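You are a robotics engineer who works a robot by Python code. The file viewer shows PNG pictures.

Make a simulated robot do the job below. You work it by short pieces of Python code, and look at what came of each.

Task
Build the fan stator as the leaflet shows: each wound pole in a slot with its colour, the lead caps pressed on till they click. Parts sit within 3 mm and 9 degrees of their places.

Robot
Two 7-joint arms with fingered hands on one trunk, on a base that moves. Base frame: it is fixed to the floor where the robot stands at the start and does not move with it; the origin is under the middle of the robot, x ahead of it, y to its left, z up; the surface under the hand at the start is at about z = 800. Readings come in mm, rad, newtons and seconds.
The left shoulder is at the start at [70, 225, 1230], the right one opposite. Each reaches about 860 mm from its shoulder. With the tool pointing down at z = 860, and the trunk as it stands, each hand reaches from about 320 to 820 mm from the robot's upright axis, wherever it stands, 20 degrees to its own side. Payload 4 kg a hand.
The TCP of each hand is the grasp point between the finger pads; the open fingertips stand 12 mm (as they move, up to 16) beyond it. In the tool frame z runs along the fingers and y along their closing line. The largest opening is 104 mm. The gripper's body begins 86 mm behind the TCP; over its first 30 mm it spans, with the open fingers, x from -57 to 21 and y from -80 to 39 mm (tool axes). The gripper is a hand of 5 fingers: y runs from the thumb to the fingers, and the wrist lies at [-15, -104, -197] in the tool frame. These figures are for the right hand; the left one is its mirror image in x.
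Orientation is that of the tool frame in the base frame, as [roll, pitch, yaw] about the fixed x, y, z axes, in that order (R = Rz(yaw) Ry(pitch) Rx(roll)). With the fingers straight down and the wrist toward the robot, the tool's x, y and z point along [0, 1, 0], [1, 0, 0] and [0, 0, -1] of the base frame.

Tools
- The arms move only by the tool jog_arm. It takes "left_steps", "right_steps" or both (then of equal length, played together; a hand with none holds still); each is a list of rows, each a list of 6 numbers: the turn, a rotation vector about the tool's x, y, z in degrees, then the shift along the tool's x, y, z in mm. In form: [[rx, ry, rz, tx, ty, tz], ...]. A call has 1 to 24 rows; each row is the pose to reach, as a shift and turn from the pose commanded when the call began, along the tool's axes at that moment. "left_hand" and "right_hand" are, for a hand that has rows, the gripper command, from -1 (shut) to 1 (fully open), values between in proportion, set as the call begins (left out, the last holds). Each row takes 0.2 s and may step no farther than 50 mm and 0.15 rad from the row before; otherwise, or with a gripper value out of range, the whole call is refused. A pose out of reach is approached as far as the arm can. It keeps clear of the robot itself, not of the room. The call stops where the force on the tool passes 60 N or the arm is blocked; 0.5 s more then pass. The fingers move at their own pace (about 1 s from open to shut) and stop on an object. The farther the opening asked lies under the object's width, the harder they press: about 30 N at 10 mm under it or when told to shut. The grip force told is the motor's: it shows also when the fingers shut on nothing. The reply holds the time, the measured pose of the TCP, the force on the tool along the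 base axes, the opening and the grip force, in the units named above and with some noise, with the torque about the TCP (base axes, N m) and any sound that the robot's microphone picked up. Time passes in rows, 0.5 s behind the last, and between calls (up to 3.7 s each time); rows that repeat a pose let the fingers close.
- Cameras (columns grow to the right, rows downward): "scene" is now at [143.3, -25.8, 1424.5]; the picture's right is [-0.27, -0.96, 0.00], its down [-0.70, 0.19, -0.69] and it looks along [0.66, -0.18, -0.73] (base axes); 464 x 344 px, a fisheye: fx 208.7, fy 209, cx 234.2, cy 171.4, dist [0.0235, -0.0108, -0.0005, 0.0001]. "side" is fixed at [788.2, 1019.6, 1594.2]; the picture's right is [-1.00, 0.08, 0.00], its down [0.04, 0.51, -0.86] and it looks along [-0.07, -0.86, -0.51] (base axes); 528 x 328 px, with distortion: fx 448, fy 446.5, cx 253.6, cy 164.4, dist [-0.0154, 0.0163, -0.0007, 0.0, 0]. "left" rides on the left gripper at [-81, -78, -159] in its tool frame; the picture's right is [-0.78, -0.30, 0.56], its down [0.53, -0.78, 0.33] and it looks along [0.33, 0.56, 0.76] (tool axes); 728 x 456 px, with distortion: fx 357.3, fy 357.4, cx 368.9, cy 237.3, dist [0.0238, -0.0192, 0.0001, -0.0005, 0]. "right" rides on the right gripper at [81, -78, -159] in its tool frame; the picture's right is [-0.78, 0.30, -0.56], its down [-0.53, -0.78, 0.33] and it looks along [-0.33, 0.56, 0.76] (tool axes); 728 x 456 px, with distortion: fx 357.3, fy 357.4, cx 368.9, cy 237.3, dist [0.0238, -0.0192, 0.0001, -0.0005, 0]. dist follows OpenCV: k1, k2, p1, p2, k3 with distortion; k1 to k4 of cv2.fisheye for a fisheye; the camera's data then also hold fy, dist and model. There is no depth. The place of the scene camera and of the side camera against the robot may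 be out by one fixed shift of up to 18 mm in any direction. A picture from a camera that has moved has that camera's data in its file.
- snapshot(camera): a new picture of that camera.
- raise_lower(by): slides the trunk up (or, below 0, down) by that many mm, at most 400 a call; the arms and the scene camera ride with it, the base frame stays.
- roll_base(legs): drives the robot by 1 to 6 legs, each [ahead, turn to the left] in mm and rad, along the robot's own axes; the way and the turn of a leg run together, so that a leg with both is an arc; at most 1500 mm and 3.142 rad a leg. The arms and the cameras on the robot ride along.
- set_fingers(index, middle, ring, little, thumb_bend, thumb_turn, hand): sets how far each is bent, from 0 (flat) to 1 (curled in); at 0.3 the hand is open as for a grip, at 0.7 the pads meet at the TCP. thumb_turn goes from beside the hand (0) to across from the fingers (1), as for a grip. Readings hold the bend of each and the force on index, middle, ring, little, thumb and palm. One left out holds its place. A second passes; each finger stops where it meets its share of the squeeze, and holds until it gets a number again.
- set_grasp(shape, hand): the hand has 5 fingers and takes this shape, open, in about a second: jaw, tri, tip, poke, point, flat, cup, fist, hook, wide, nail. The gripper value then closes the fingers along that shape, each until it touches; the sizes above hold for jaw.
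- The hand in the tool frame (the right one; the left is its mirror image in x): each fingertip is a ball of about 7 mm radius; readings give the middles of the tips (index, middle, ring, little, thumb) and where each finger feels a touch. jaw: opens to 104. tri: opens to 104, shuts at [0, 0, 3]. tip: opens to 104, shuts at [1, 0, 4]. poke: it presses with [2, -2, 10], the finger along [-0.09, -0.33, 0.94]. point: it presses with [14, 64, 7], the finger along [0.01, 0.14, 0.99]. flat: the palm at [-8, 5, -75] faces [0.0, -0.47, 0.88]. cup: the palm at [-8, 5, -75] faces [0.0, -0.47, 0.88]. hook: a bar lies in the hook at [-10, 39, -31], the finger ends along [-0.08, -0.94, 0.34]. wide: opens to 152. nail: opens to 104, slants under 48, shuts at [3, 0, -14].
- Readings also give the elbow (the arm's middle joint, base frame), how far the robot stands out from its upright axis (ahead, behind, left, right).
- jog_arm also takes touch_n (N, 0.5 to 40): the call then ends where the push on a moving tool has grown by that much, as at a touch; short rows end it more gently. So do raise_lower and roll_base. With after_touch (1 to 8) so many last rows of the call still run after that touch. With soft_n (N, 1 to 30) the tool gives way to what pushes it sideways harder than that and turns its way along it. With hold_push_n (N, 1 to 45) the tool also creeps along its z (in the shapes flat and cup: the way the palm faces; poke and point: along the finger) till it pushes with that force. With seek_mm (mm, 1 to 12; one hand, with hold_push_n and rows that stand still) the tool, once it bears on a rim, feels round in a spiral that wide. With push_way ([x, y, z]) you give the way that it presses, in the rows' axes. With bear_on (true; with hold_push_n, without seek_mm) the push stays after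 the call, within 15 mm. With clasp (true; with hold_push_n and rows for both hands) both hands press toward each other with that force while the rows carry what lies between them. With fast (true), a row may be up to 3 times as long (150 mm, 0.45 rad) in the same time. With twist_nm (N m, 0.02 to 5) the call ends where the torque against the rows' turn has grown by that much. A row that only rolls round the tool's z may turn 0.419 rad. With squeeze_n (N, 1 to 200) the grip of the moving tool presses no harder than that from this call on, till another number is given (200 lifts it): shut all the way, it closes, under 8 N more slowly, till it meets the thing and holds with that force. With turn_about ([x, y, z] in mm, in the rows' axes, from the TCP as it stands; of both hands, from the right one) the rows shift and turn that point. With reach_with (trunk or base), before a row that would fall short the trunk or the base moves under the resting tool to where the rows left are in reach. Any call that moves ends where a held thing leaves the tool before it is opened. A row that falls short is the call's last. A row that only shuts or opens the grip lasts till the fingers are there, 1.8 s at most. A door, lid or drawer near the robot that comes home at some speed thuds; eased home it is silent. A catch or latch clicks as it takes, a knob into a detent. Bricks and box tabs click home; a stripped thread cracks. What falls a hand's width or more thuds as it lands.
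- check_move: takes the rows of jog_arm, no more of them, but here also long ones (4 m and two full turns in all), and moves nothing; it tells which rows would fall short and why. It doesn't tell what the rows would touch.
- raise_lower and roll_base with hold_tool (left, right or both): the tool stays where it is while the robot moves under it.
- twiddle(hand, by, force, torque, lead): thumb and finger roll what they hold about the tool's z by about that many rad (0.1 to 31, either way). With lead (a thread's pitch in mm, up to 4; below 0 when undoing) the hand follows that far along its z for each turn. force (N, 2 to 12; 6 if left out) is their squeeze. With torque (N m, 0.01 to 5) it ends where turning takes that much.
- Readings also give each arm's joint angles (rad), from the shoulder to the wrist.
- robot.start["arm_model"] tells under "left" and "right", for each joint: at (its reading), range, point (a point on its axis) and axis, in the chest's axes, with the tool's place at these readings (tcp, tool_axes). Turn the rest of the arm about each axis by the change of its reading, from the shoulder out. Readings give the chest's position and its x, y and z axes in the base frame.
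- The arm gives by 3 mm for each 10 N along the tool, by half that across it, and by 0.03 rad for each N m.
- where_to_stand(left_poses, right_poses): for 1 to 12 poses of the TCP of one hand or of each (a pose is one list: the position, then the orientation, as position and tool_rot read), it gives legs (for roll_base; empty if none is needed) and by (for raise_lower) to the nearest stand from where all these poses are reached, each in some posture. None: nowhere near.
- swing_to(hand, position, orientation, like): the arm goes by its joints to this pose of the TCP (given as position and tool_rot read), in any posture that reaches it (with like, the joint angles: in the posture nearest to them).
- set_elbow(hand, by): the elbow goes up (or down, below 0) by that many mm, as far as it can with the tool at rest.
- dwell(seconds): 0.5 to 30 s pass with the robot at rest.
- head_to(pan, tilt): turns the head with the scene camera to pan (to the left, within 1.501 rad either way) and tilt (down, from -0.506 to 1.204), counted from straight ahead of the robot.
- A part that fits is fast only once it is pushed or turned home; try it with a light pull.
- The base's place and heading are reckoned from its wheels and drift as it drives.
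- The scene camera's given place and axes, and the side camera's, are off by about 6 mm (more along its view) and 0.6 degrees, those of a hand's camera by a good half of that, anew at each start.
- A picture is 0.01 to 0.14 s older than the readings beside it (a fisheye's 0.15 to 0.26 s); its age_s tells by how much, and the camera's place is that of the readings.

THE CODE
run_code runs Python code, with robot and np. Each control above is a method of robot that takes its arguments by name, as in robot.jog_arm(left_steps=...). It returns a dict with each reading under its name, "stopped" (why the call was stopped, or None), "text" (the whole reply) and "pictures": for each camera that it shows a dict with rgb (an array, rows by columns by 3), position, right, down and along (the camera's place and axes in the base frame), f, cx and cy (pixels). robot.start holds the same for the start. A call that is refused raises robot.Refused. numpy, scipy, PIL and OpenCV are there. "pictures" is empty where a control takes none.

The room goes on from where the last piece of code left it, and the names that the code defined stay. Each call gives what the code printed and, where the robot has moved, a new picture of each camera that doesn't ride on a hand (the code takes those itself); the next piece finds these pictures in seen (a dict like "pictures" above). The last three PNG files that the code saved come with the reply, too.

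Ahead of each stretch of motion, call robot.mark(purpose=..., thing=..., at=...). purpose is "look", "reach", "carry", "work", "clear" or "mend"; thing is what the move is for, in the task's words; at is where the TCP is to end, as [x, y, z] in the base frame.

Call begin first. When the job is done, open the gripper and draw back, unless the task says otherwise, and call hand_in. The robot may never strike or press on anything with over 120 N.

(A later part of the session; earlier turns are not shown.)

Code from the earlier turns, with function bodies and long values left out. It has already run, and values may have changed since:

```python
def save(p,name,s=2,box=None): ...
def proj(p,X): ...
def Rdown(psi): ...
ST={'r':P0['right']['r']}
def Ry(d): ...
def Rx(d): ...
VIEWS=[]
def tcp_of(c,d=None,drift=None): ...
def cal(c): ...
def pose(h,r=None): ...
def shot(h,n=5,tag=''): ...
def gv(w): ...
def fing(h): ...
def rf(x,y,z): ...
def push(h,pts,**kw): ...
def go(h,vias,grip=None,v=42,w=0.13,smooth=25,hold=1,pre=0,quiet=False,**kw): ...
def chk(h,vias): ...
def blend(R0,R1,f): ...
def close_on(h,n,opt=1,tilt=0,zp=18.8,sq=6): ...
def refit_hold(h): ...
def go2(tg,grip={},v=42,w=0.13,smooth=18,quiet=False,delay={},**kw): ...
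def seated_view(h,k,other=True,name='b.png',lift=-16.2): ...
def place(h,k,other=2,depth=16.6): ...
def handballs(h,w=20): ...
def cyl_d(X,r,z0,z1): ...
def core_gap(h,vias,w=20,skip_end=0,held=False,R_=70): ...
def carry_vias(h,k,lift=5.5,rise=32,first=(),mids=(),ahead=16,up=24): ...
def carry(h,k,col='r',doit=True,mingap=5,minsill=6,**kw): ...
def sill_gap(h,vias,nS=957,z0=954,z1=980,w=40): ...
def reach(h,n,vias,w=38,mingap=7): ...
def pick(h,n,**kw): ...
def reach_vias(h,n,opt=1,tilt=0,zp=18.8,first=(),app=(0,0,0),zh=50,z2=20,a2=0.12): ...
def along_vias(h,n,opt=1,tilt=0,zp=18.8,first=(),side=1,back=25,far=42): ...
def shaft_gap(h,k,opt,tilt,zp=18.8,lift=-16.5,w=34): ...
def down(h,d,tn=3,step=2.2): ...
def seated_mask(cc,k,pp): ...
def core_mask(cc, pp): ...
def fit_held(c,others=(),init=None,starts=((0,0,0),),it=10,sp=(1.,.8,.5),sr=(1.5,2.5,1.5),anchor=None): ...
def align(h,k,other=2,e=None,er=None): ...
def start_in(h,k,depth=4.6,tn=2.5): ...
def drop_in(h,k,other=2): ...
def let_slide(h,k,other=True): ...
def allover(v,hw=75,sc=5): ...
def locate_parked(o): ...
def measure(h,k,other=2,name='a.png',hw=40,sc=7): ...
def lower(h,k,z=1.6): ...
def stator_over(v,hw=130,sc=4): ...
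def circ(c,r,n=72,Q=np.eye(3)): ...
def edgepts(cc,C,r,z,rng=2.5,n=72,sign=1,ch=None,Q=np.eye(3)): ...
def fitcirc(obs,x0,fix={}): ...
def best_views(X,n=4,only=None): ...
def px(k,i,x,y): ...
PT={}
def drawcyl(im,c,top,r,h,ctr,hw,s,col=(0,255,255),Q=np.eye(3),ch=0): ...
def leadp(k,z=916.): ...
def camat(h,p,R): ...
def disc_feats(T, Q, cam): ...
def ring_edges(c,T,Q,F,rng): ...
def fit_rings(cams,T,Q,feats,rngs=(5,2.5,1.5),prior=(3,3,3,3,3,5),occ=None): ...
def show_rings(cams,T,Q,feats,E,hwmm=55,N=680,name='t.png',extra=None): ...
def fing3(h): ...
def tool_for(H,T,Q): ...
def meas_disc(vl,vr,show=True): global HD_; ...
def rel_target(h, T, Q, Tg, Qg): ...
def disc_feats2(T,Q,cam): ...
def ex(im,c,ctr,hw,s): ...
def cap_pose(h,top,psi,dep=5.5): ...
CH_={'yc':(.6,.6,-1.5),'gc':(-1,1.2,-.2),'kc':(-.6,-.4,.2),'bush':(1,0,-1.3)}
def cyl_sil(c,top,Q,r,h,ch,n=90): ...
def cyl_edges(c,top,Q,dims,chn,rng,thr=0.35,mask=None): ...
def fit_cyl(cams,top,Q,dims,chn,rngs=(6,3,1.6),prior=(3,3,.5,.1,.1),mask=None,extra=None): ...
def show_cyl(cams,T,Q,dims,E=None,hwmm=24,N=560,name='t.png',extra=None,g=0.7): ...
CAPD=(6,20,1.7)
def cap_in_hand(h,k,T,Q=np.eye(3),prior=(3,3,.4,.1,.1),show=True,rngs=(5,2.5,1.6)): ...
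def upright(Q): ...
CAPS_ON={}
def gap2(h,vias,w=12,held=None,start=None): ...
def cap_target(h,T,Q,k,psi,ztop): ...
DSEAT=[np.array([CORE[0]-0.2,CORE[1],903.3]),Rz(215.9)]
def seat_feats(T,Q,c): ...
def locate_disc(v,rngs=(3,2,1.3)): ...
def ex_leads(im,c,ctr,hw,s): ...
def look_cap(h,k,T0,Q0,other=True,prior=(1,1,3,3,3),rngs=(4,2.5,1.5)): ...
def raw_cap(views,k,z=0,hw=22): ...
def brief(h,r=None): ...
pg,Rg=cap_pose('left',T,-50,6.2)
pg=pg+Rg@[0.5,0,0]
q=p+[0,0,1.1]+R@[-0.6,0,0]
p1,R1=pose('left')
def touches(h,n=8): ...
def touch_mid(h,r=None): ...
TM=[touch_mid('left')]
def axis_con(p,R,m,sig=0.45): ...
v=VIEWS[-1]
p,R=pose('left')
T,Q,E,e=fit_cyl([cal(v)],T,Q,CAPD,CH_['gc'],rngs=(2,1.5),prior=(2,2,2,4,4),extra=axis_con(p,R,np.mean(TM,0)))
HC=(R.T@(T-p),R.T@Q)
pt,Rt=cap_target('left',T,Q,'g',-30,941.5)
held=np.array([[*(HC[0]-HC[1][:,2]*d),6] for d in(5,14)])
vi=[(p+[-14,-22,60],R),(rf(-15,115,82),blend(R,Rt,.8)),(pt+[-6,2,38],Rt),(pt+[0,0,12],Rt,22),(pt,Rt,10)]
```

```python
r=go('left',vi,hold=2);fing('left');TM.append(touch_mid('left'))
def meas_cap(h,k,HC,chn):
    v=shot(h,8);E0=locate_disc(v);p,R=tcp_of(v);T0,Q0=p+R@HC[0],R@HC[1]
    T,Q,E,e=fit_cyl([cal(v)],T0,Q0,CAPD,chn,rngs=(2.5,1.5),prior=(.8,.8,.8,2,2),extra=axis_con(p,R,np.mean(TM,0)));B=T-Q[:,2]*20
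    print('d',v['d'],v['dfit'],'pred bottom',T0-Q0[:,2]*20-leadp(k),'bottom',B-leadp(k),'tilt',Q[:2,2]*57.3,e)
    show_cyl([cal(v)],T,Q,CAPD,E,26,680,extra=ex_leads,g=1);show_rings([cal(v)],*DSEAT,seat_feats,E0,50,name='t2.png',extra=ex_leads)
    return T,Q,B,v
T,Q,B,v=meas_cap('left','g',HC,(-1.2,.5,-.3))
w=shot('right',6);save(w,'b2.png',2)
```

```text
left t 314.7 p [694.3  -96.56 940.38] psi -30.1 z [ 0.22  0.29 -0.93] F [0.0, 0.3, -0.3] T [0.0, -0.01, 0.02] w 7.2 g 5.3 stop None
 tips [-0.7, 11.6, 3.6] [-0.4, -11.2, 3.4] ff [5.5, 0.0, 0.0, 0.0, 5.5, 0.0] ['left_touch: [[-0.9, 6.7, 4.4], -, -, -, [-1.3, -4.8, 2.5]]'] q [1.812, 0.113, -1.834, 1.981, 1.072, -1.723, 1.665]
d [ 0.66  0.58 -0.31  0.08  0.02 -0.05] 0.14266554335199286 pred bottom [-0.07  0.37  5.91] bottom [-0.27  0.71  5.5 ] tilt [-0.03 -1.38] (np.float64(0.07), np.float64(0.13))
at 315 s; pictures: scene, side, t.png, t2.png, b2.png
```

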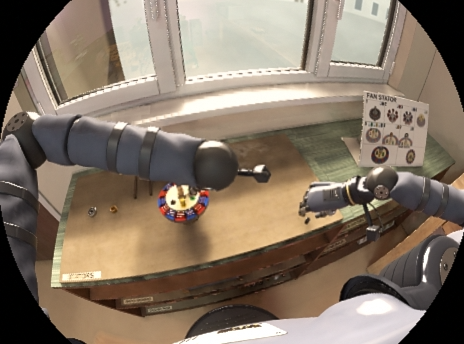

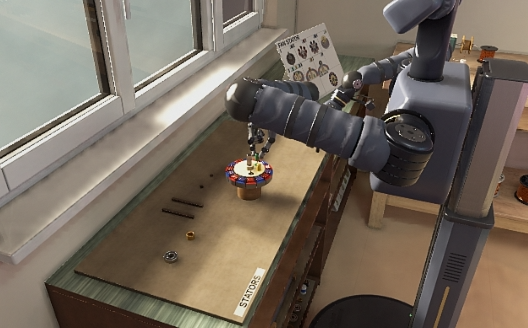

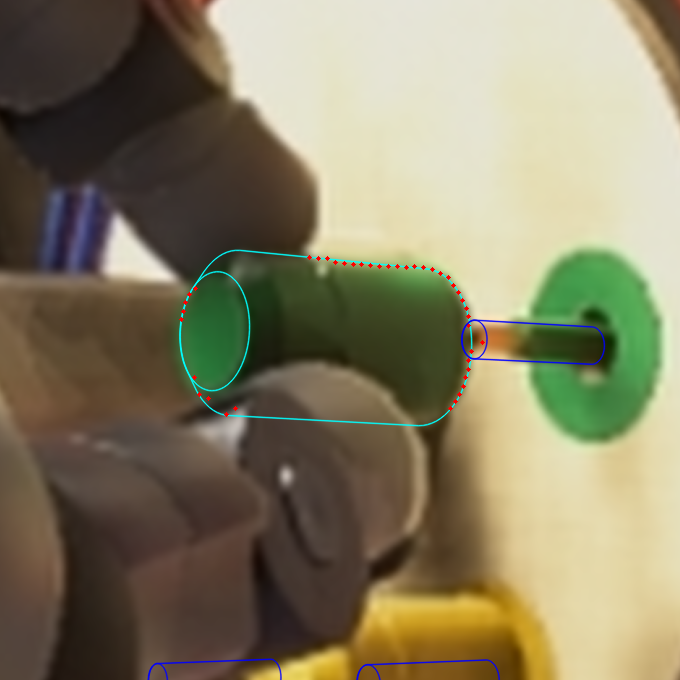

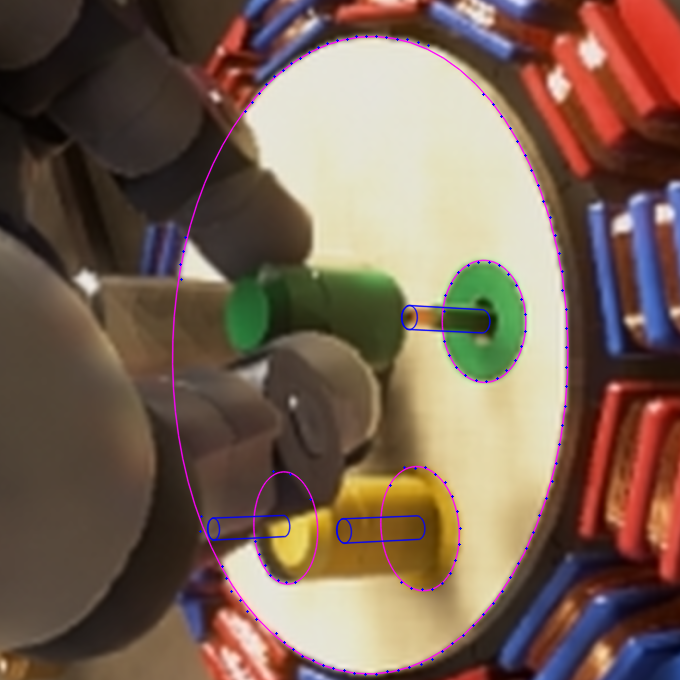

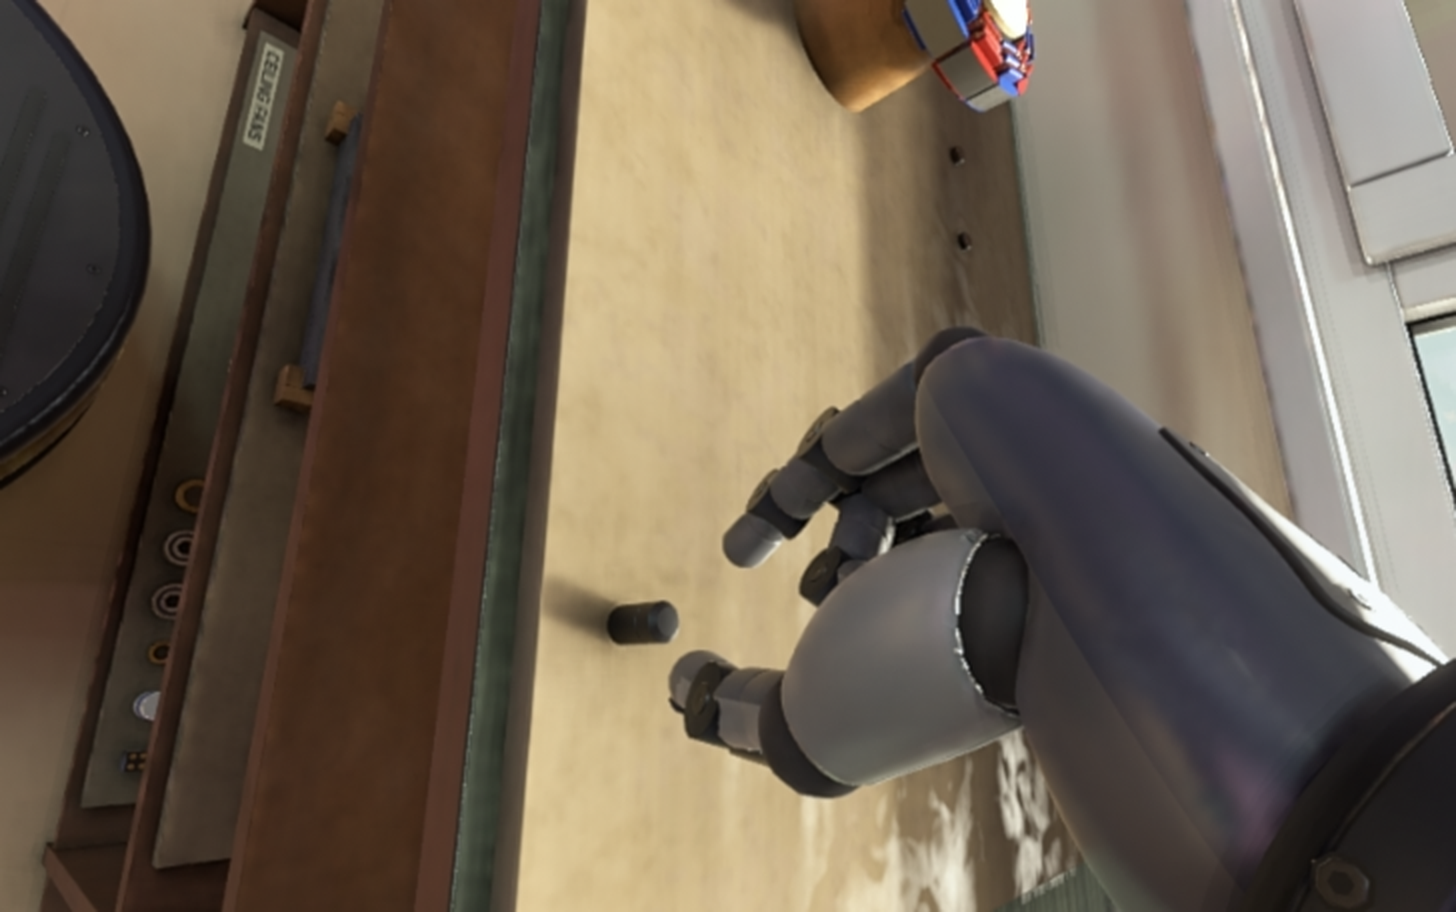

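```python
p,R=pose('left');o=np.array([0.25,-0.65,0])
r=push('left',[(p+o-[0,0,d],R) for d in np.arange(1,10)*1.95],touch_n=3);fing('left')
v=shot('left',8);locate_disc(v);raw_cap([v],'g',1.2)
```

```text
left t 317.0 p [695.07 -96.46 923.95] psi -30.1 z [ 0.22  0.29 -0.93] F [-0.6, 0.0, 2.5] T [0.0, 0.05, 0.01] w 6.6 g 5.9 stop None
 tips [-0.7, 11.6, 3.6] [-1.1, -9.9, 3.2] ff [5.6, 0.0, 0.0, 0.1, 6.3, 0.0] ['left_touch: [[-0.9, 8.2, 3.4], -, -, -, [-0.7, -3.4, 3.0]]'] q [1.78, 0.105, -1.861, 1.974, 1.037, -1.712, 1.682]
at 317 s; pictures: scene, side, t.png
```

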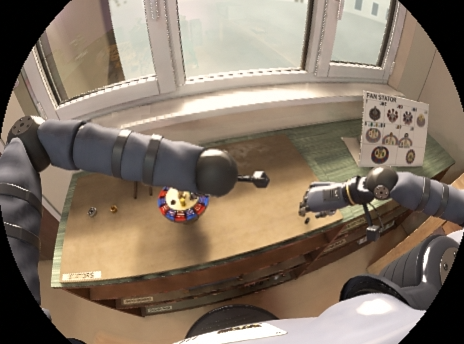

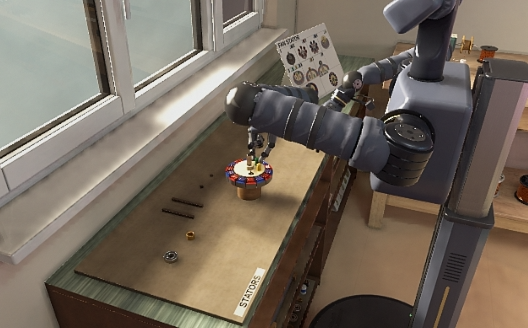

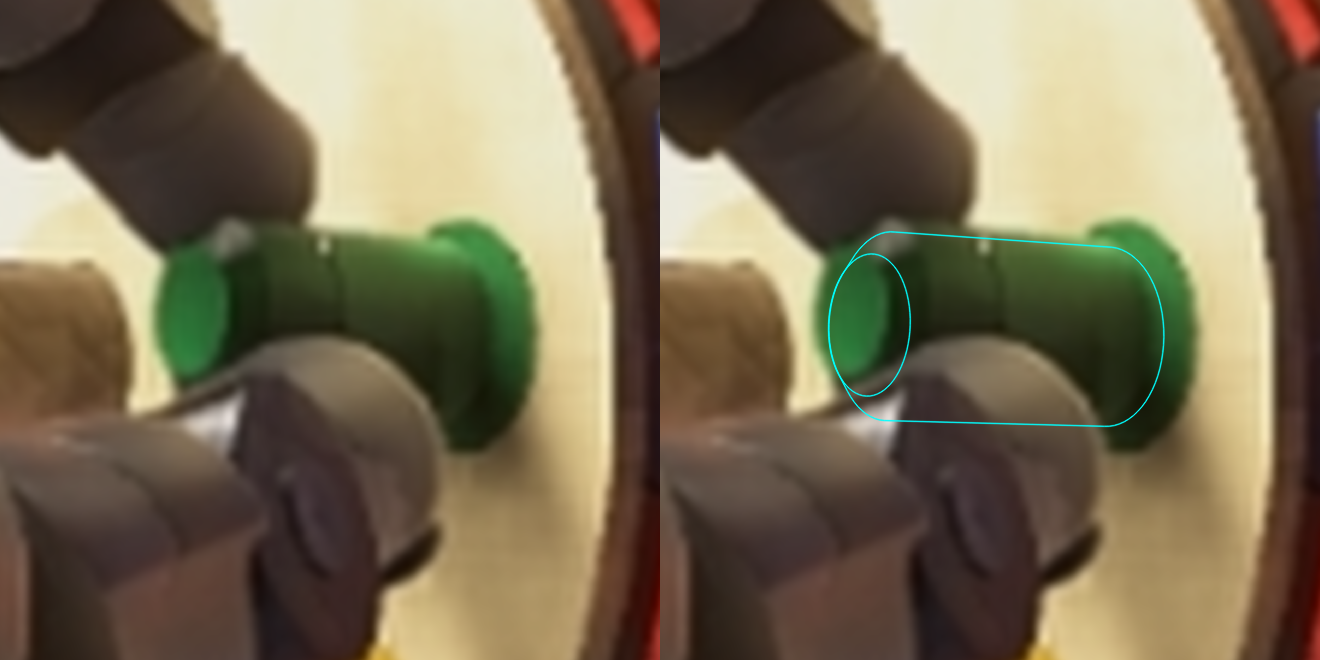

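```python
robot.mark(purpose='work',thing='green lead cap',at=(leadp('g')+[-1,0,5]).round().tolist())
p,R=pose('left');o=np.array([-0.25,0.4,0])
r=push('left',[(p+o-[0,0,d],R) for d in (0.5,1.6,2.8,4.0,5.2,5.6,5.6,5.6)],grip=-1,squeeze_n=9,touch_n=12);fing('left')
v=shot('left',8);locate_disc(v);raw_cap([v],'g',1.2)
```

```text
left t 318.8 p [694.89 -96.34 921.98] psi -30.1 z [ 0.22  0.29 -0.93] F [-1.8, 0.1, 9.2] T [-0.02, -0.03, -0.01] w 7.2 g 9.0 stop None
  HEARD snap
 tips [-0.6, 11.9, 4.0] [-1.2, -10.9, 2.9] ff [8.9, 0.0, 0.0, 0.0, 9.9, 0.0] ['left_touch: [[-0.8, 6.4, 4.0], -, -, -, [-0.4, -5.1, 2.4]]'] q [1.775, 0.103, -1.866, 1.972, 1.028, -1.712, 1.686]
at 319 s; pictures: scene, side, t.png
```

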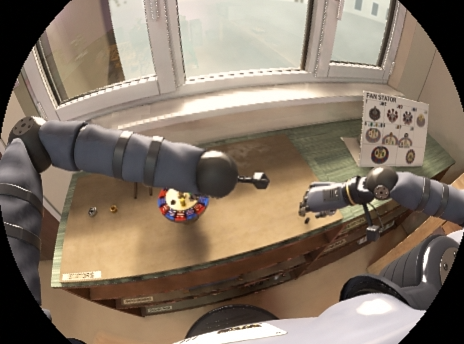

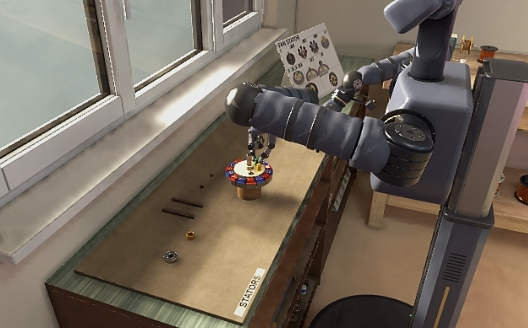

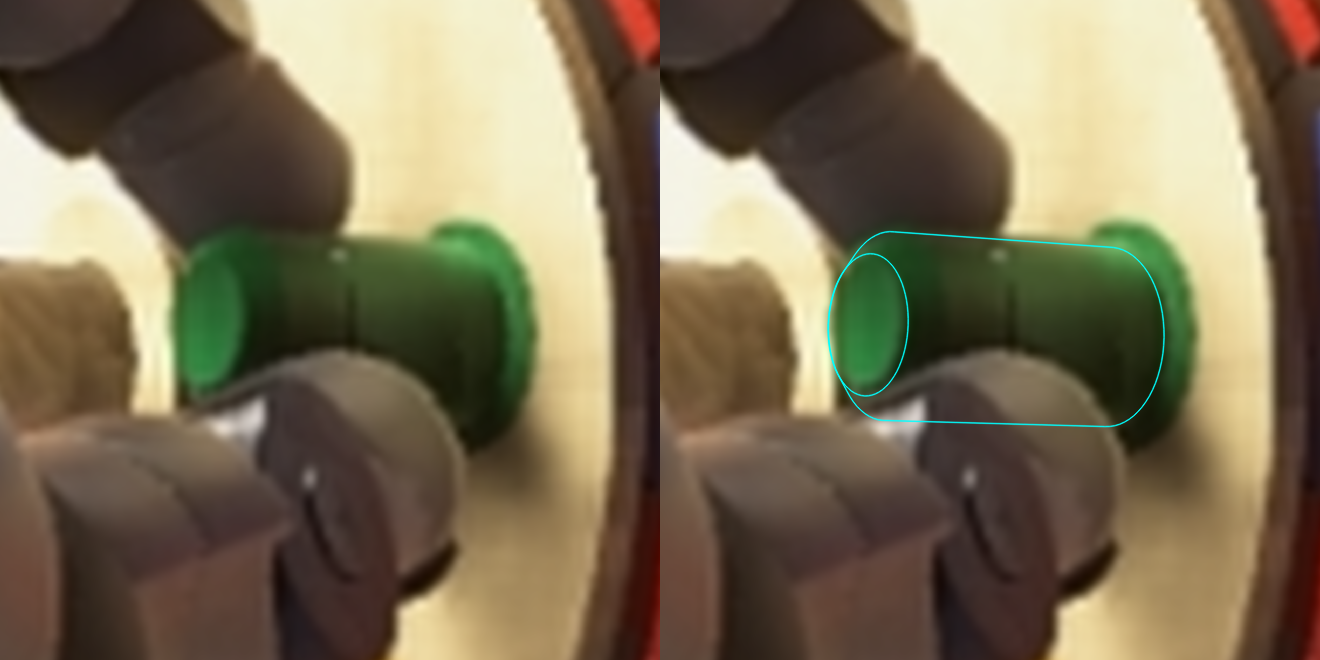

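```python
p,R=pose('left')
r=push('left',[(p+[0,0,d],R) for d in (2.8,5.6,7.8,7.8,7.8)],squeeze_n=6);fing('left')
v=shot('left',8);locate_disc(v);raw_cap([v],'g',1.2);CAPS_ON['g']=924.5
k1=shot('right',6);c=cal(k1);Tk,Qk,E,e=fit_cyl([c],[*PT['kc'][:2],832.8],np.eye(3),CAPD,(-.4,-.4,-.2),prior=(3,3,.3,.1,.1));print(Tk,e);show_cyl([c],Tk,Qk,CAPD,E,name='t2.png')
```

```text
left t 319.9 p [694.49 -96.06 923.63] psi -30.1 z [ 0.22  0.29 -0.93] F [-1.6, -0.2, -3.5] T [0.01, -0.01, -0.01] w 7.8 g 5.9 stop None
 tips [-0.6, 11.9, 4.0] [-1.4, -11.0, 3.5] ff [5.9, 0.1, 0.0, 0.1, 6.0, 0.0] ['left_touch: [[-0.7, 7.1, 4.4], -, -, -, [-1.0, -4.7, 3.2]]'] q [1.778, 0.108, -1.859, 1.976, 1.037, -1.714, 1.679]
[ 467.33 -319.76  832.81] (np.float64(-0.0), np.float64(0.08))
at 320 s; pictures: scene, side, t.png, t2.png
```

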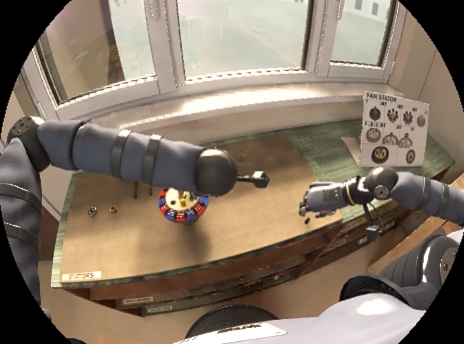

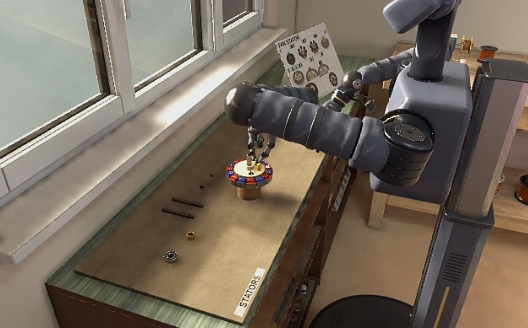

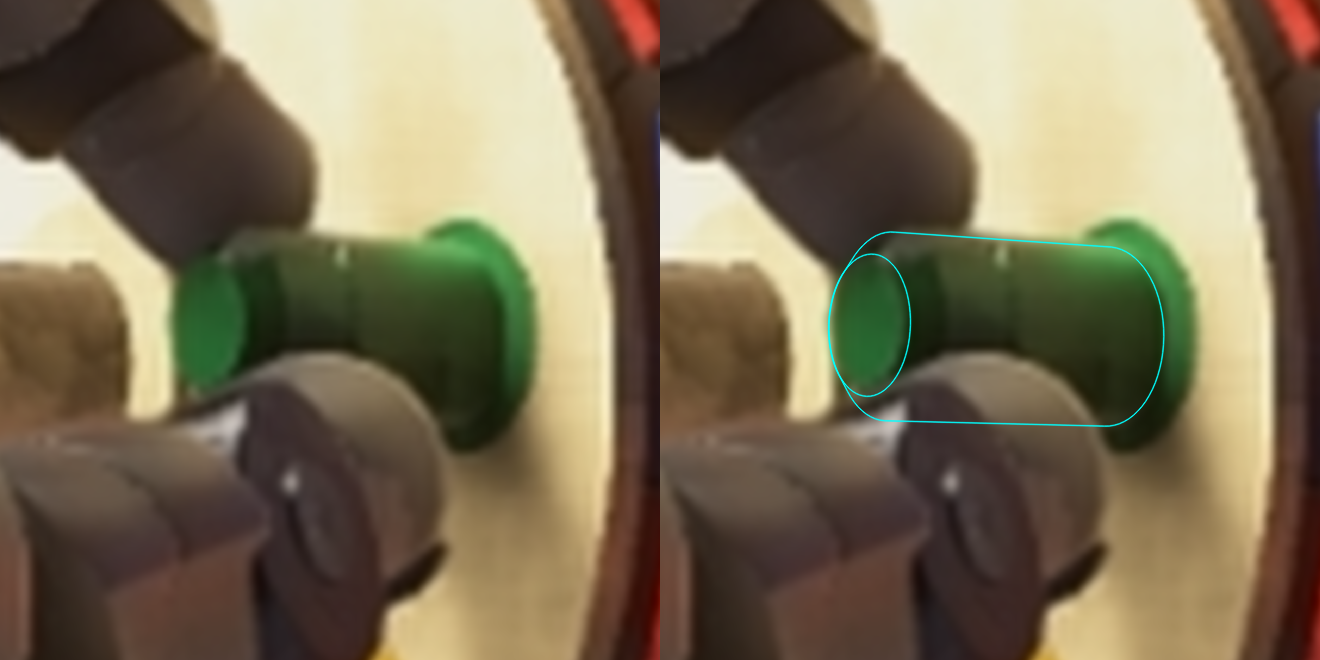

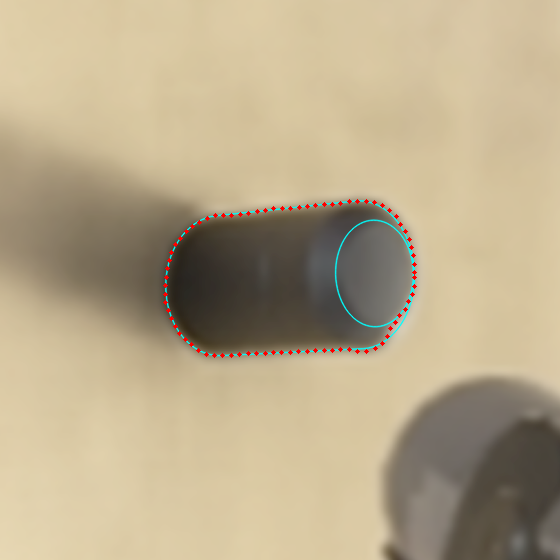

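```python
p,R=pose('left');Rb=Rdown(-54.4);pb=np.array([*PT['bush'][:2],868.])
vl=[(p+[0,0,26],R,13),(p+[-4,4,58],R,30),(rf(10,110,80),blend(R,Rb,.7)),(pb+[-10,-10,35],Rb),(pb,Rb,24)]
print(gap2('left',vl,w=24),chk('left',vl))
pg,Rg=cap_pose('right',Tk,40,6.0)
robot.mark(purpose='reach',thing='black lead cap',at=pg.round().tolist())
r=go2({'left':vl,'right':[(pg+[0,0,16],Rg,10),(pg,Rg,6)]},{'left':gv(23)},delay={'left':2,'right':5},smooth=12)
CH_['kc']=(-.4,-.4,-.2)
T,Q=cap_in_hand('right','kc',Tk);fing('right')
```

```text
[3, 8, 12, 21, 22, 21, 20, 23, 29, 37, 46, 55, 65, 66, 69, 71, 73, 75, 79, 84, 91, 98, 106, 114, 122, 131, 140, 149, 157, 163, 166] every row is in reach
left t 324.4 p [886.84 115.75 868.97] psi -54.1 z [ 0. -0. -1.] F [-0.3, 0.3, -0.2] T [0.01, 0.02, -0.02] w 25.8 g 0.0 stop None
right t 324.4 p [ 468.04 -317.6   830.25] psi 40.7 z [ 0.21 -0.16 -0.96] F [-0.1, -0.9, 0.2] T [0.01, -0.01, 0.0] w 23.9 g 0.0 stop None
top [ 468.29 -320.17  832.83] grip pt in tool [-1.04 -1.71  4.24] tilt [0. 0.] (np.float64(0.03), np.float64(0.07))
 tips [0.1, 19.7, 4.4] [0.0, -20.5, 3.3] ff [0.0, 0.1, 0.1, 0.1, 0.1, 0.0] [] q [1.546, 1.749, -2.056, 2.356, 1.438, -0.489, -0.728]
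at 324 s; pictures: scene, side, t.png
```

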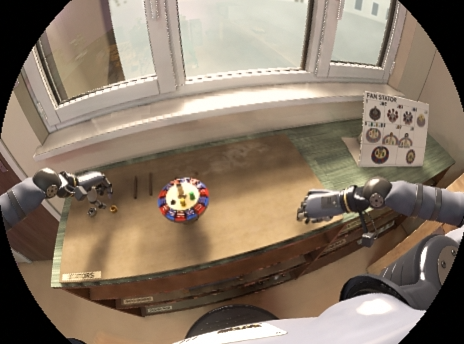

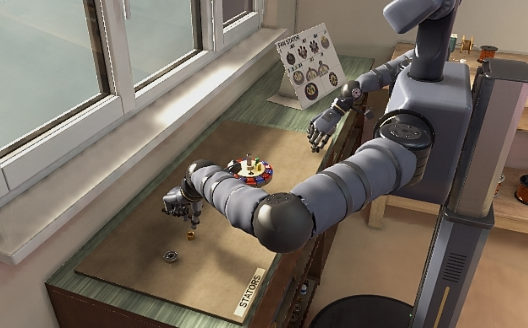

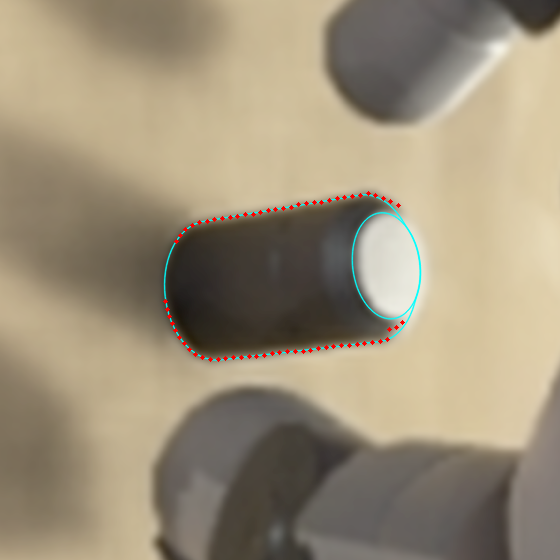

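```python
p,R=pose('right');q=p+R@[-1.0,-0.8,0.3];r=push('right',[(q,R)]*3,grip=-1,squeeze_n=6);fing('right')
robot.mark(purpose='carry',thing='black lead cap',at=(leadp('k')+[0,0,5]).round().tolist())
p,R=pose('right');r=go('right',[(p+[0,0,24],R,11)],pre=1,hold=0);fing('right');p1,R1=pose('right');TM=[touch_mid('right')]
v=shot('right',6);T,Q,E,e=fit_cyl([cal(v)],T+p1-p,Q,CAPD,CH_['kc'],rngs=(4,2,1.5),prior=(2,2,1.5,5,5),extra=axis_con(p1,R1,TM[0]));print(R1.T@(T-Q[:,2]*6.5-p1),Q[:2,2]*57.3,e);show_cyl([cal(v)],T,Q,CAPD,E)
```

```text
right t 325.5 p [ 468.   -318.49  830.46] psi 40.7 z [ 0.21 -0.16 -0.96] F [0.1, -0.3, 0.2] T [-0.02, 0.02, -0.01] w 4.0 g 5.7 stop None
 tips [0.2, 9.0, 5.2] [-1.2, -14.1, 4.3] ff [4.4, 0.0, 0.1, 0.0, 4.5, 0.0] ['right_touch: [[2.1, 4.3, 3.8], -, -, -, [0.5, -8.9, 3.4]]'] q [1.546, 1.751, -2.054, 2.351, 1.449, -0.49, -0.738]
right t 327.0 p [ 467.49 -319.79  853.49] psi 40.8 z [ 0.21 -0.16 -0.96] F [0.7, 0.9, 1.6] T [-0.03, 0.01, -0.01] w 4.0 g 6.1 stop None
 tips [0.2, 9.0, 5.2] [0.3, -13.2, 3.1] ff [6.7, 0.1, 0.0, 0.0, 6.7, 0.1] ['right_touch: [[0.7, 3.3, 4.1], -, -, -, [0.4, -8.4, 4.0]]'] q [1.567, 1.789, -1.981, 2.382, 1.518, -0.571, -0.757]
[ 0.69 -1.86  3.51] [-4.6   1.93] (np.float64(0.01), np.float64(0.08))
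at 327 s; pictures: scene, side, t.png
```

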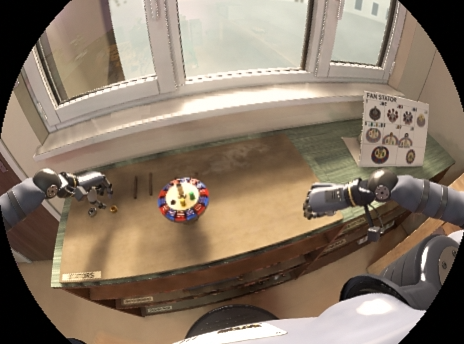

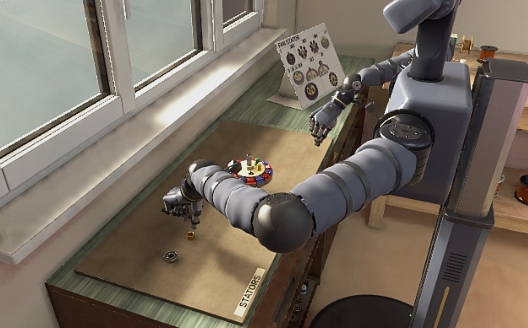

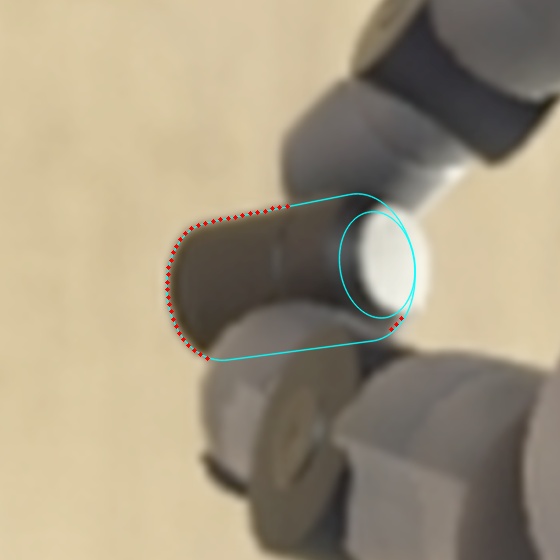

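```python
c=cal(v);C=T-Q[:,2]*12;ctr=proj(c,C);hw=357*24/((C-c['position'])@c['along']);s=280/hw;uvt=ctr-hw+np.array([392.5,261])/s
ac=axis_con(p1,R1,TM[0])
T,Q,E,e=fit_cyl([c],T,Q,CAPD,CH_['kc'],rngs=(2,1.5),prior=(2,2,2,8,8),extra=lambda T,Q:np.r_[ac(T,Q),(proj(c,T)-uvt)/0.25],mask=lambda c,uv,P:P[:,2]>-6)
print(R1.T@(T-Q[:,2]*6.5-p1),Q[:2,2]*57.3,e);show_cyl([c],T,Q,CAPD,E)
p,R=pose('right');HC=(R.T@(T-p),R.T@Q)
pt,Rt=cap_target('right',T,Q,'k',-18,941.5)
held=np.array([[*(HC[0]-HC[1][:,2]*d),6] for d in(5,14)])
for via in [rf(-60,-150,70),rf(-40,-150,75)]:
  vi=[(p+[30,10,45],R),(via,blend(R,Rt,.35)),(rf(-50,-10,72),blend(R,Rt,.9)),(pt+[-3,3,22],Rt,30),(pt,Rt,10)]
  print(gap2('right',vi,held=held),chk('right',vi+[(pt-[0,0,22],Rt)]))
print('final',gap2('right',[(pt-[0,0,19],Rt)],start=(pt,Rt)),gap2('right',[(pt-[0,0,17],Rt)],w=24,start=(pt,Rt)))
pl_,Rl_=pose('left');A=pt+handballs('right')[:,:3]@Rt.T;Bq=pl_+handballs('left',100)[:,:3]@Rl_.T
print('hand gap',(np.linalg.norm(A[:,None]-Bq[None],axis=2)-handballs('right')[:,3][:,None]-handballs('left')[:,3][None]).min())
```

```text
[ 0.51 -1.86  2.35] [1.22 0.77] (np.float64(-0.01), np.float64(0.05))
[241, 236, 231, 225, 220, 212, 202, 192, 182, 172, 163, 153, 144, 135, 126, 119, 111, 105, 99, 93, 87, 79, 72, 66, 61, 57, 50, 43, 39, 35, 30, 24, 13, 11, 13, 9, 5] right hand would fall short: row 4, 5, 6, 7, 8 (row 4: joint 4 at its end (1 is at the shoulder); short by 11.0 mm and 0.017 rad; another posture of the arm reaches the last pose; with reach_with the robot looks for a place from which the rows are in reach)
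[241, 236, 230, 225, 219, 211, 201, 191, 181, 171, 161, 152, 143, 134, 125, 118, 111, 105, 99, 94, 88, 81, 74, 68, 63, 57, 49, 43, 38, 34, 30, 24, 13, 11, 13, 9, 5] every row is in reach
final [8, 3, 1, 0] [8, 6, 3]
hand gap 58.6059637777835
at 327 s; pictures: scene, side, t.png
```

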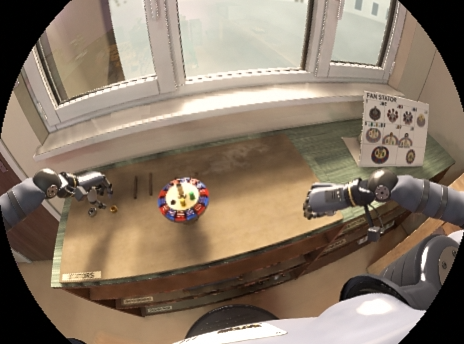

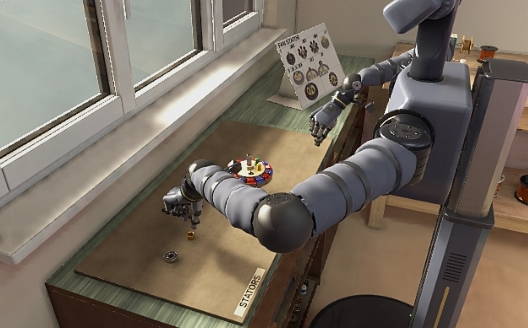

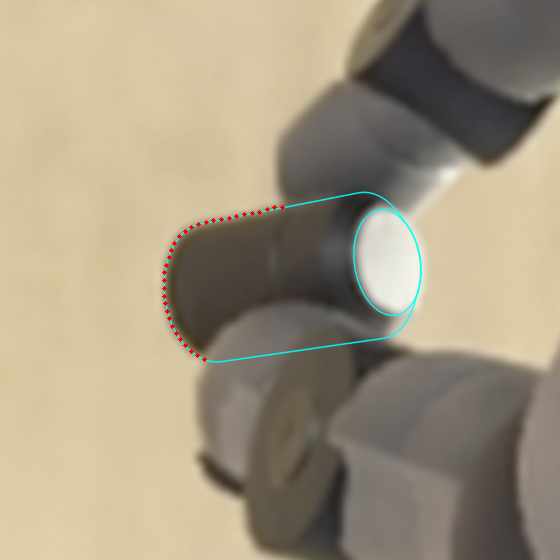

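```python
vi=[(p+[40,8,45],R),(rf(-25,-150,75),blend(R,Rt,.3)),(rf(-48,-10,74),blend(R,Rt,.88)),(pt+[-3,3,22],Rt,30),(pt,Rt,10)]
t=chk('right',vi);print(gap2('right',vi,held=held),t)
if t.startswith('every'):
    r=go('right',vi,hold=2);fing('right');TM.append(touch_mid('right'))
    v=shot('right',8);E0=locate_disc(v);p,R=tcp_of(v);T0,Q0=p+R@HC[0],R@HC[1];ac=axis_con(p,R,np.mean(TM,0))
    T,Q,E,e=fit_cyl([cal(v)],T0,Q0,CAPD,CH_['kc'],rngs=(2.5,1.5),prior=(.6,.6,.6,1.5,1.5),extra=ac,mask=lambda c,uv,P:P[:,2]>-6);B=T-Q[:,2]*20
    print('d',v['d'],v['dfit'],'pred bottom',T0-Q0[:,2]*20-leadp('k'),'bottom',B-leadp('k'),'tilt',Q[:2,2]*57.3,e)
    show_cyl([cal(v)],T,Q,CAPD,E,26,680,extra=ex_leads,g=.8);show_rings([cal(v)],*DSEAT,seat_feats,E0,50,name='t2.png',extra=ex_leads)
```

```text
[241, 235, 229, 223, 217, 210, 201, 191, 181, 172, 162, 153, 144, 135, 127, 119, 112, 106, 100, 96, 91, 84, 77, 71, 66, 62, 54, 47, 41, 37, 33, 28, 24, 13, 11, 13, 9, 5] every row is in reach
right t 330.8 p [719.37 -48.45 937.52] psi -17.9 z [-0.01 -0.28 -0.96] F [0.4, 0.2, -0.8] T [0.01, 0.0, 0.01] w 4.1 g 6.1 stop None
 tips [0.2, 9.0, 5.2] [0.9, -13.6, 2.7] ff [7.0, 0.0, 0.1, 0.0, 6.9, 0.0] ['right_touch: [[0.6, 4.2, 4.6], -, -, -, [0.6, -8.0, 3.6]]'] q [1.677, 0.059, -1.724, 1.915, 0.935, -1.747, 1.634]
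d [ 1.17 -0.35 -0.71  0.02  0.   -0.02] 0.12509056091407011 pred bottom [0.63 0.75 4.77] bottom [0.93 0.89 4.45] tilt [-0.38 -0.3 ] (np.float64(-0.01), np.float64(0.1))
at 331 s; pictures: scene, side, t.png, t2.png
```

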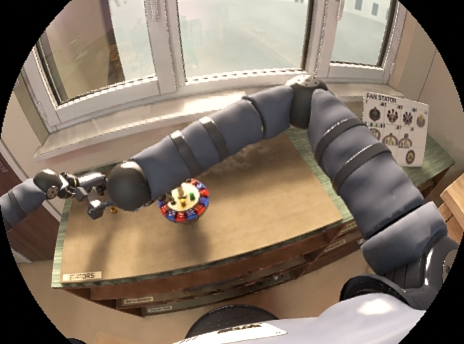

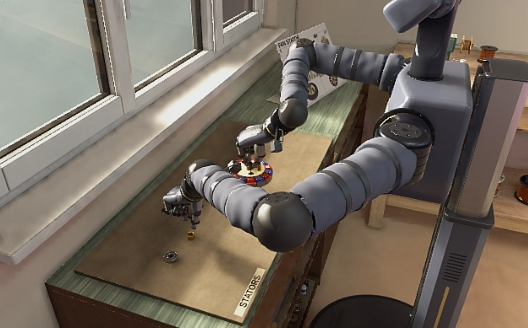

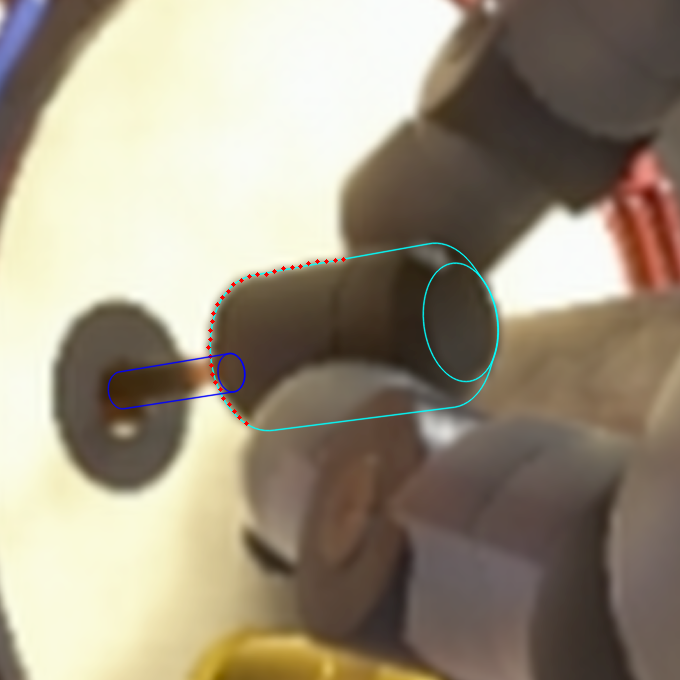

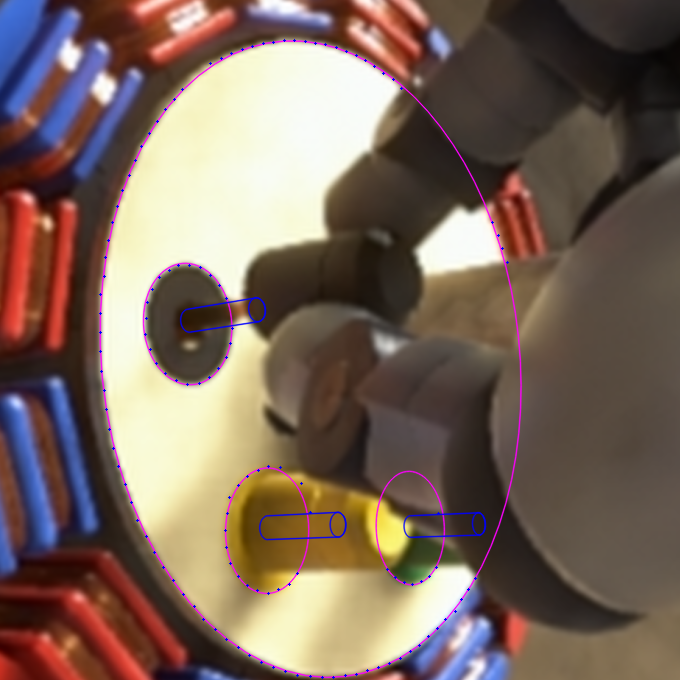

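```python
p,R=pose('right');o=np.array([-0.7,-0.7,0])
r=push('right',[(p+o-[0,0,d],R) for d in np.arange(1,10)*1.85],touch_n=3);fing('right')
v=shot('right',8);locate_disc(v);raw_cap([v],'k',1.2)
```

```text
right t 333.1 p [718.75 -49.03 921.55] psi -17.8 z [-0.01 -0.28 -0.96] F [-1.0, -1.0, 3.0] T [-0.02, 0.02, 0.04] w 2.6 g 6.3 stop None
 tips [0.2, 9.0, 5.2] [-0.2, -12.9, 4.0] ff [7.4, 0.0, 0.0, 0.1, 6.8, 0.0] ['right_touch: [[1.2, 4.2, 5.7], -, -, -, [-0.6, -8.9, 3.8]]'] q [1.649, 0.056, -1.751, 1.909, 0.904, -1.735, 1.648]
at 333 s; pictures: scene, side, t.png
```

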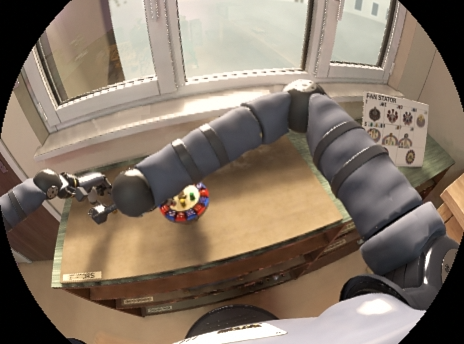

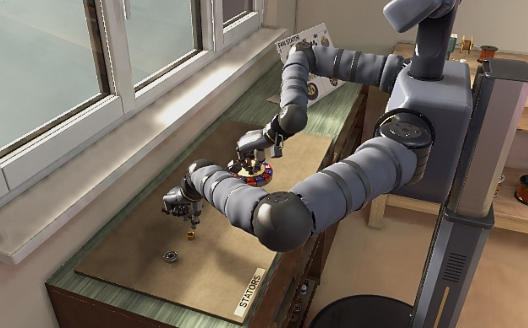

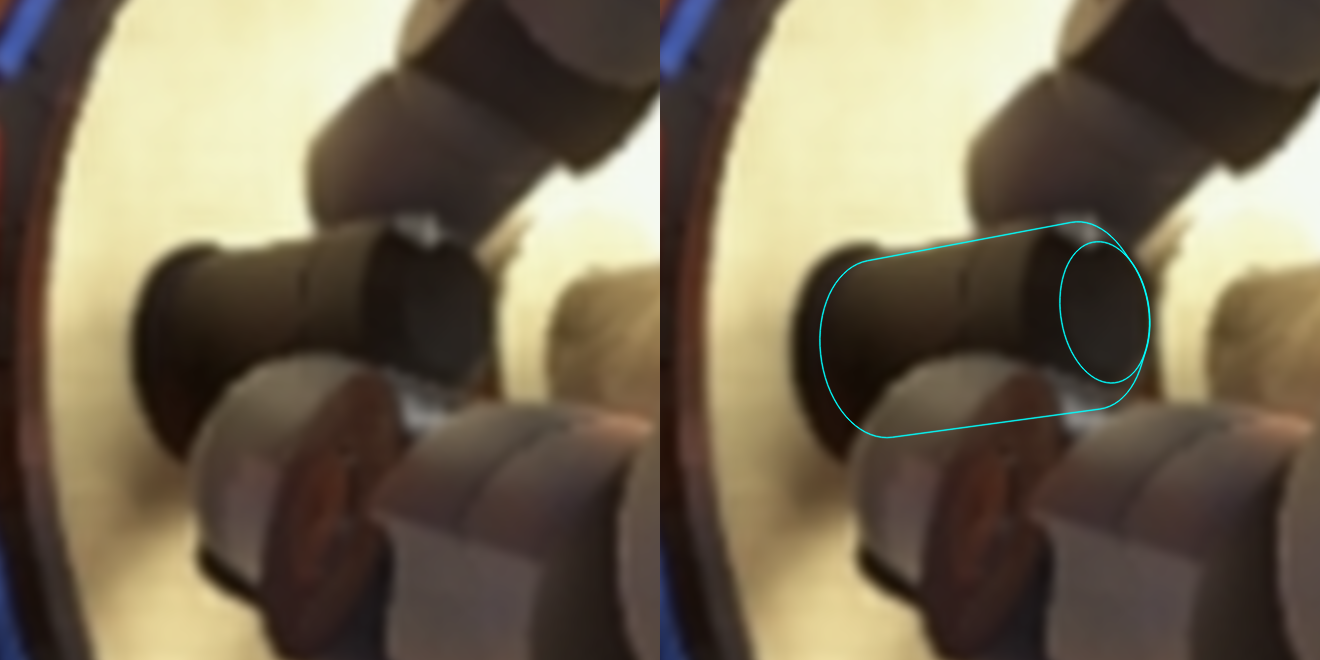

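```python
robot.mark(purpose='work',thing='black lead cap',at=(leadp('k')+[0,0,3]).round().tolist())
p,R=pose('right');o=np.array([-0.3,-0.3,0])
r=push('right',[(p+o-[0,0,d],R) for d in (0.5,1.6,2.8,4.0,5.0,5.4,5.4,5.4)],grip=-1,squeeze_n=9,touch_n=12);fing('right')
v=shot('right',8);locate_disc(v);vs=[v]
if r.get('heard'):
    fz=r['right_contact_force'][2];d_=(fz+3.3)/1.6
    p,R=pose('right');r=push('right',[(p+[0,0,d*d_],R) for d in (.36,.72,1,1,1)],squeeze_n=6);fing('right')
    v=shot('right',8);locate_disc(v);vs.append(v)
raw_cap(vs,'k',1.2)
```

```text
right t 334.9 p [719.22 -47.89 919.17] psi -17.8 z [-0.01 -0.28 -0.96] F [-0.7, -0.5, 8.6] T [0.01, 0.0, -0.02] w 4.5 g 9.0 stop None
 tips [0.2, 9.0, 5.2] [0.8, -11.2, 2.8] ff [10.6, 0.1, 0.1, 0.0, 10.3, 0.1] ['right_touch: [[1.5, 4.8, 4.1], -, -, -, [-0.3, -6.9, 3.2]]'] q [1.644, 0.054, -1.756, 1.909, 0.895, -1.735, 1.653]
at 335 s; pictures: scene, side, t.png
```

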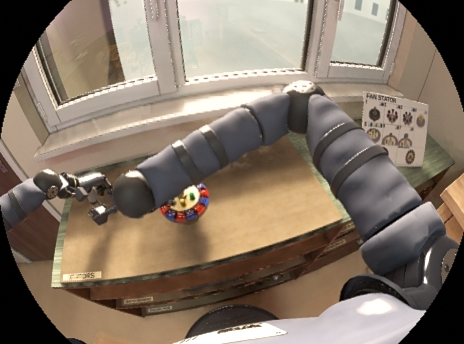

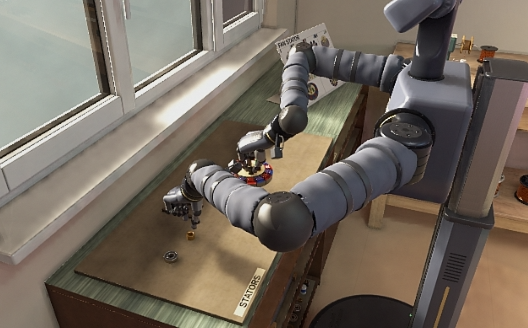

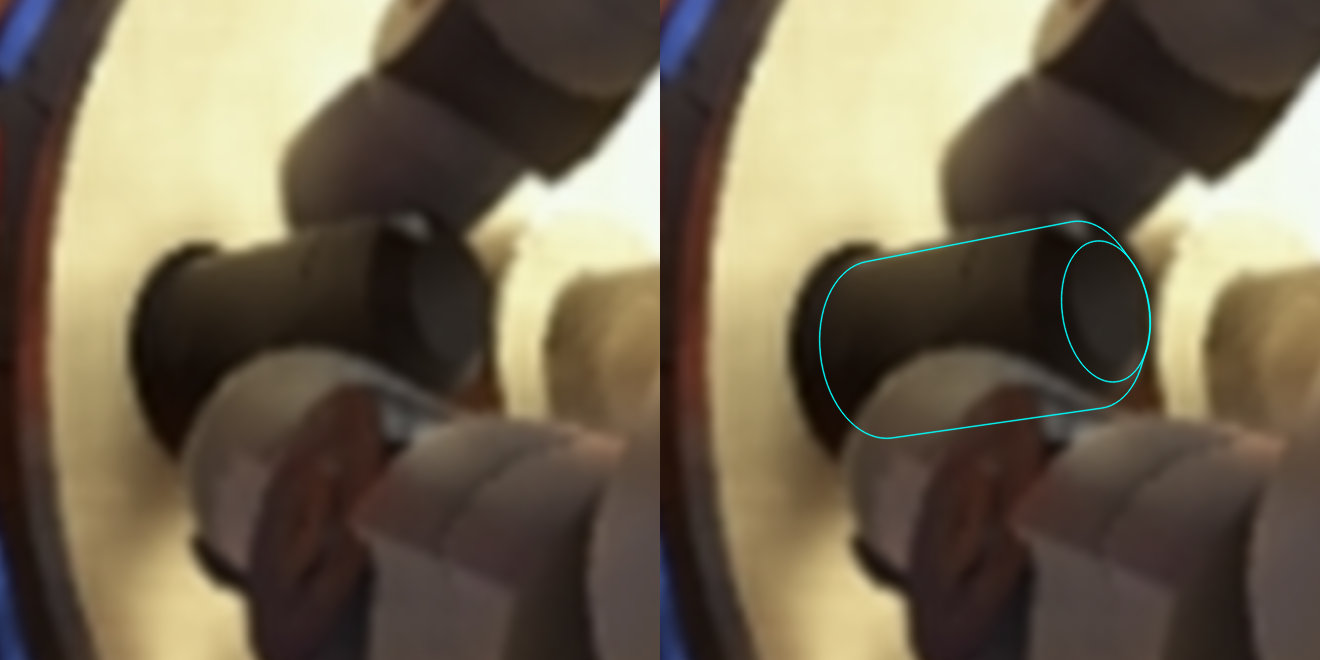

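```python
p,R=pose('right');o=np.array([-0.45,-0.3,0])
r=push('right',[(p+o-[0,0,d],R) for d in (0.8,1.6,2.3,2.3,2.3)],touch_n=6);fing('right')
v=shot('right',8);locate_disc(v);vs=[v]
if r.get('heard'):
    fz=r['right_contact_force'][2];d_=(fz+3.3)/1.6
    p,R=pose('right');r=push('right',[(p+[0,0,d*d_],R) for d in (.36,.72,1,1,1)],squeeze_n=6);fing('right')
    v=shot('right',8);locate_disc(v);vs.append(v)
raw_cap(vs,'k',1.2)
```

```text
right t 336.2 p [719.55 -48.95 918.71] psi -17.9 z [-0.   -0.28 -0.96] F [-0.2, -1.6, 9.6] T [0.02, 0.02, -0.02] w 4.6 g 8.6 stop None
  HEARD snap
 tips [0.2, 9.0, 5.2] [-1.0, -11.8, 3.6] ff [11.0, 0.0, 0.0, 0.0, 10.8, 0.0] ['right_touch: [[0.7, 5.5, 3.5], -, -, -, [-1.5, -6.8, 3.0]]'] q [1.639, 0.056, -1.759, 1.911, 0.89, -1.735, 1.655]
right t 337.3 p [719.25 -49.98 921.24] psi -17.9 z [-0.01 -0.28 -0.96] F [0.4, -0.7, -2.4] T [0.01, 0.01, 0.05] w 4.9 g 6.9 stop None
 tips [0.2, 9.0, 5.2] [0.4, -13.1, 3.5] ff [7.1, 0.1, 0.1, 0.0, 6.4, 0.1] ['right_touch: [[0.8, 4.6, 3.3], -, -, -, [0.3, -7.1, 2.9]]'] q [1.644, 0.059, -1.751, 1.913, 0.901, -1.737, 1.646]
at 337 s; pictures: scene, side, t.png
```

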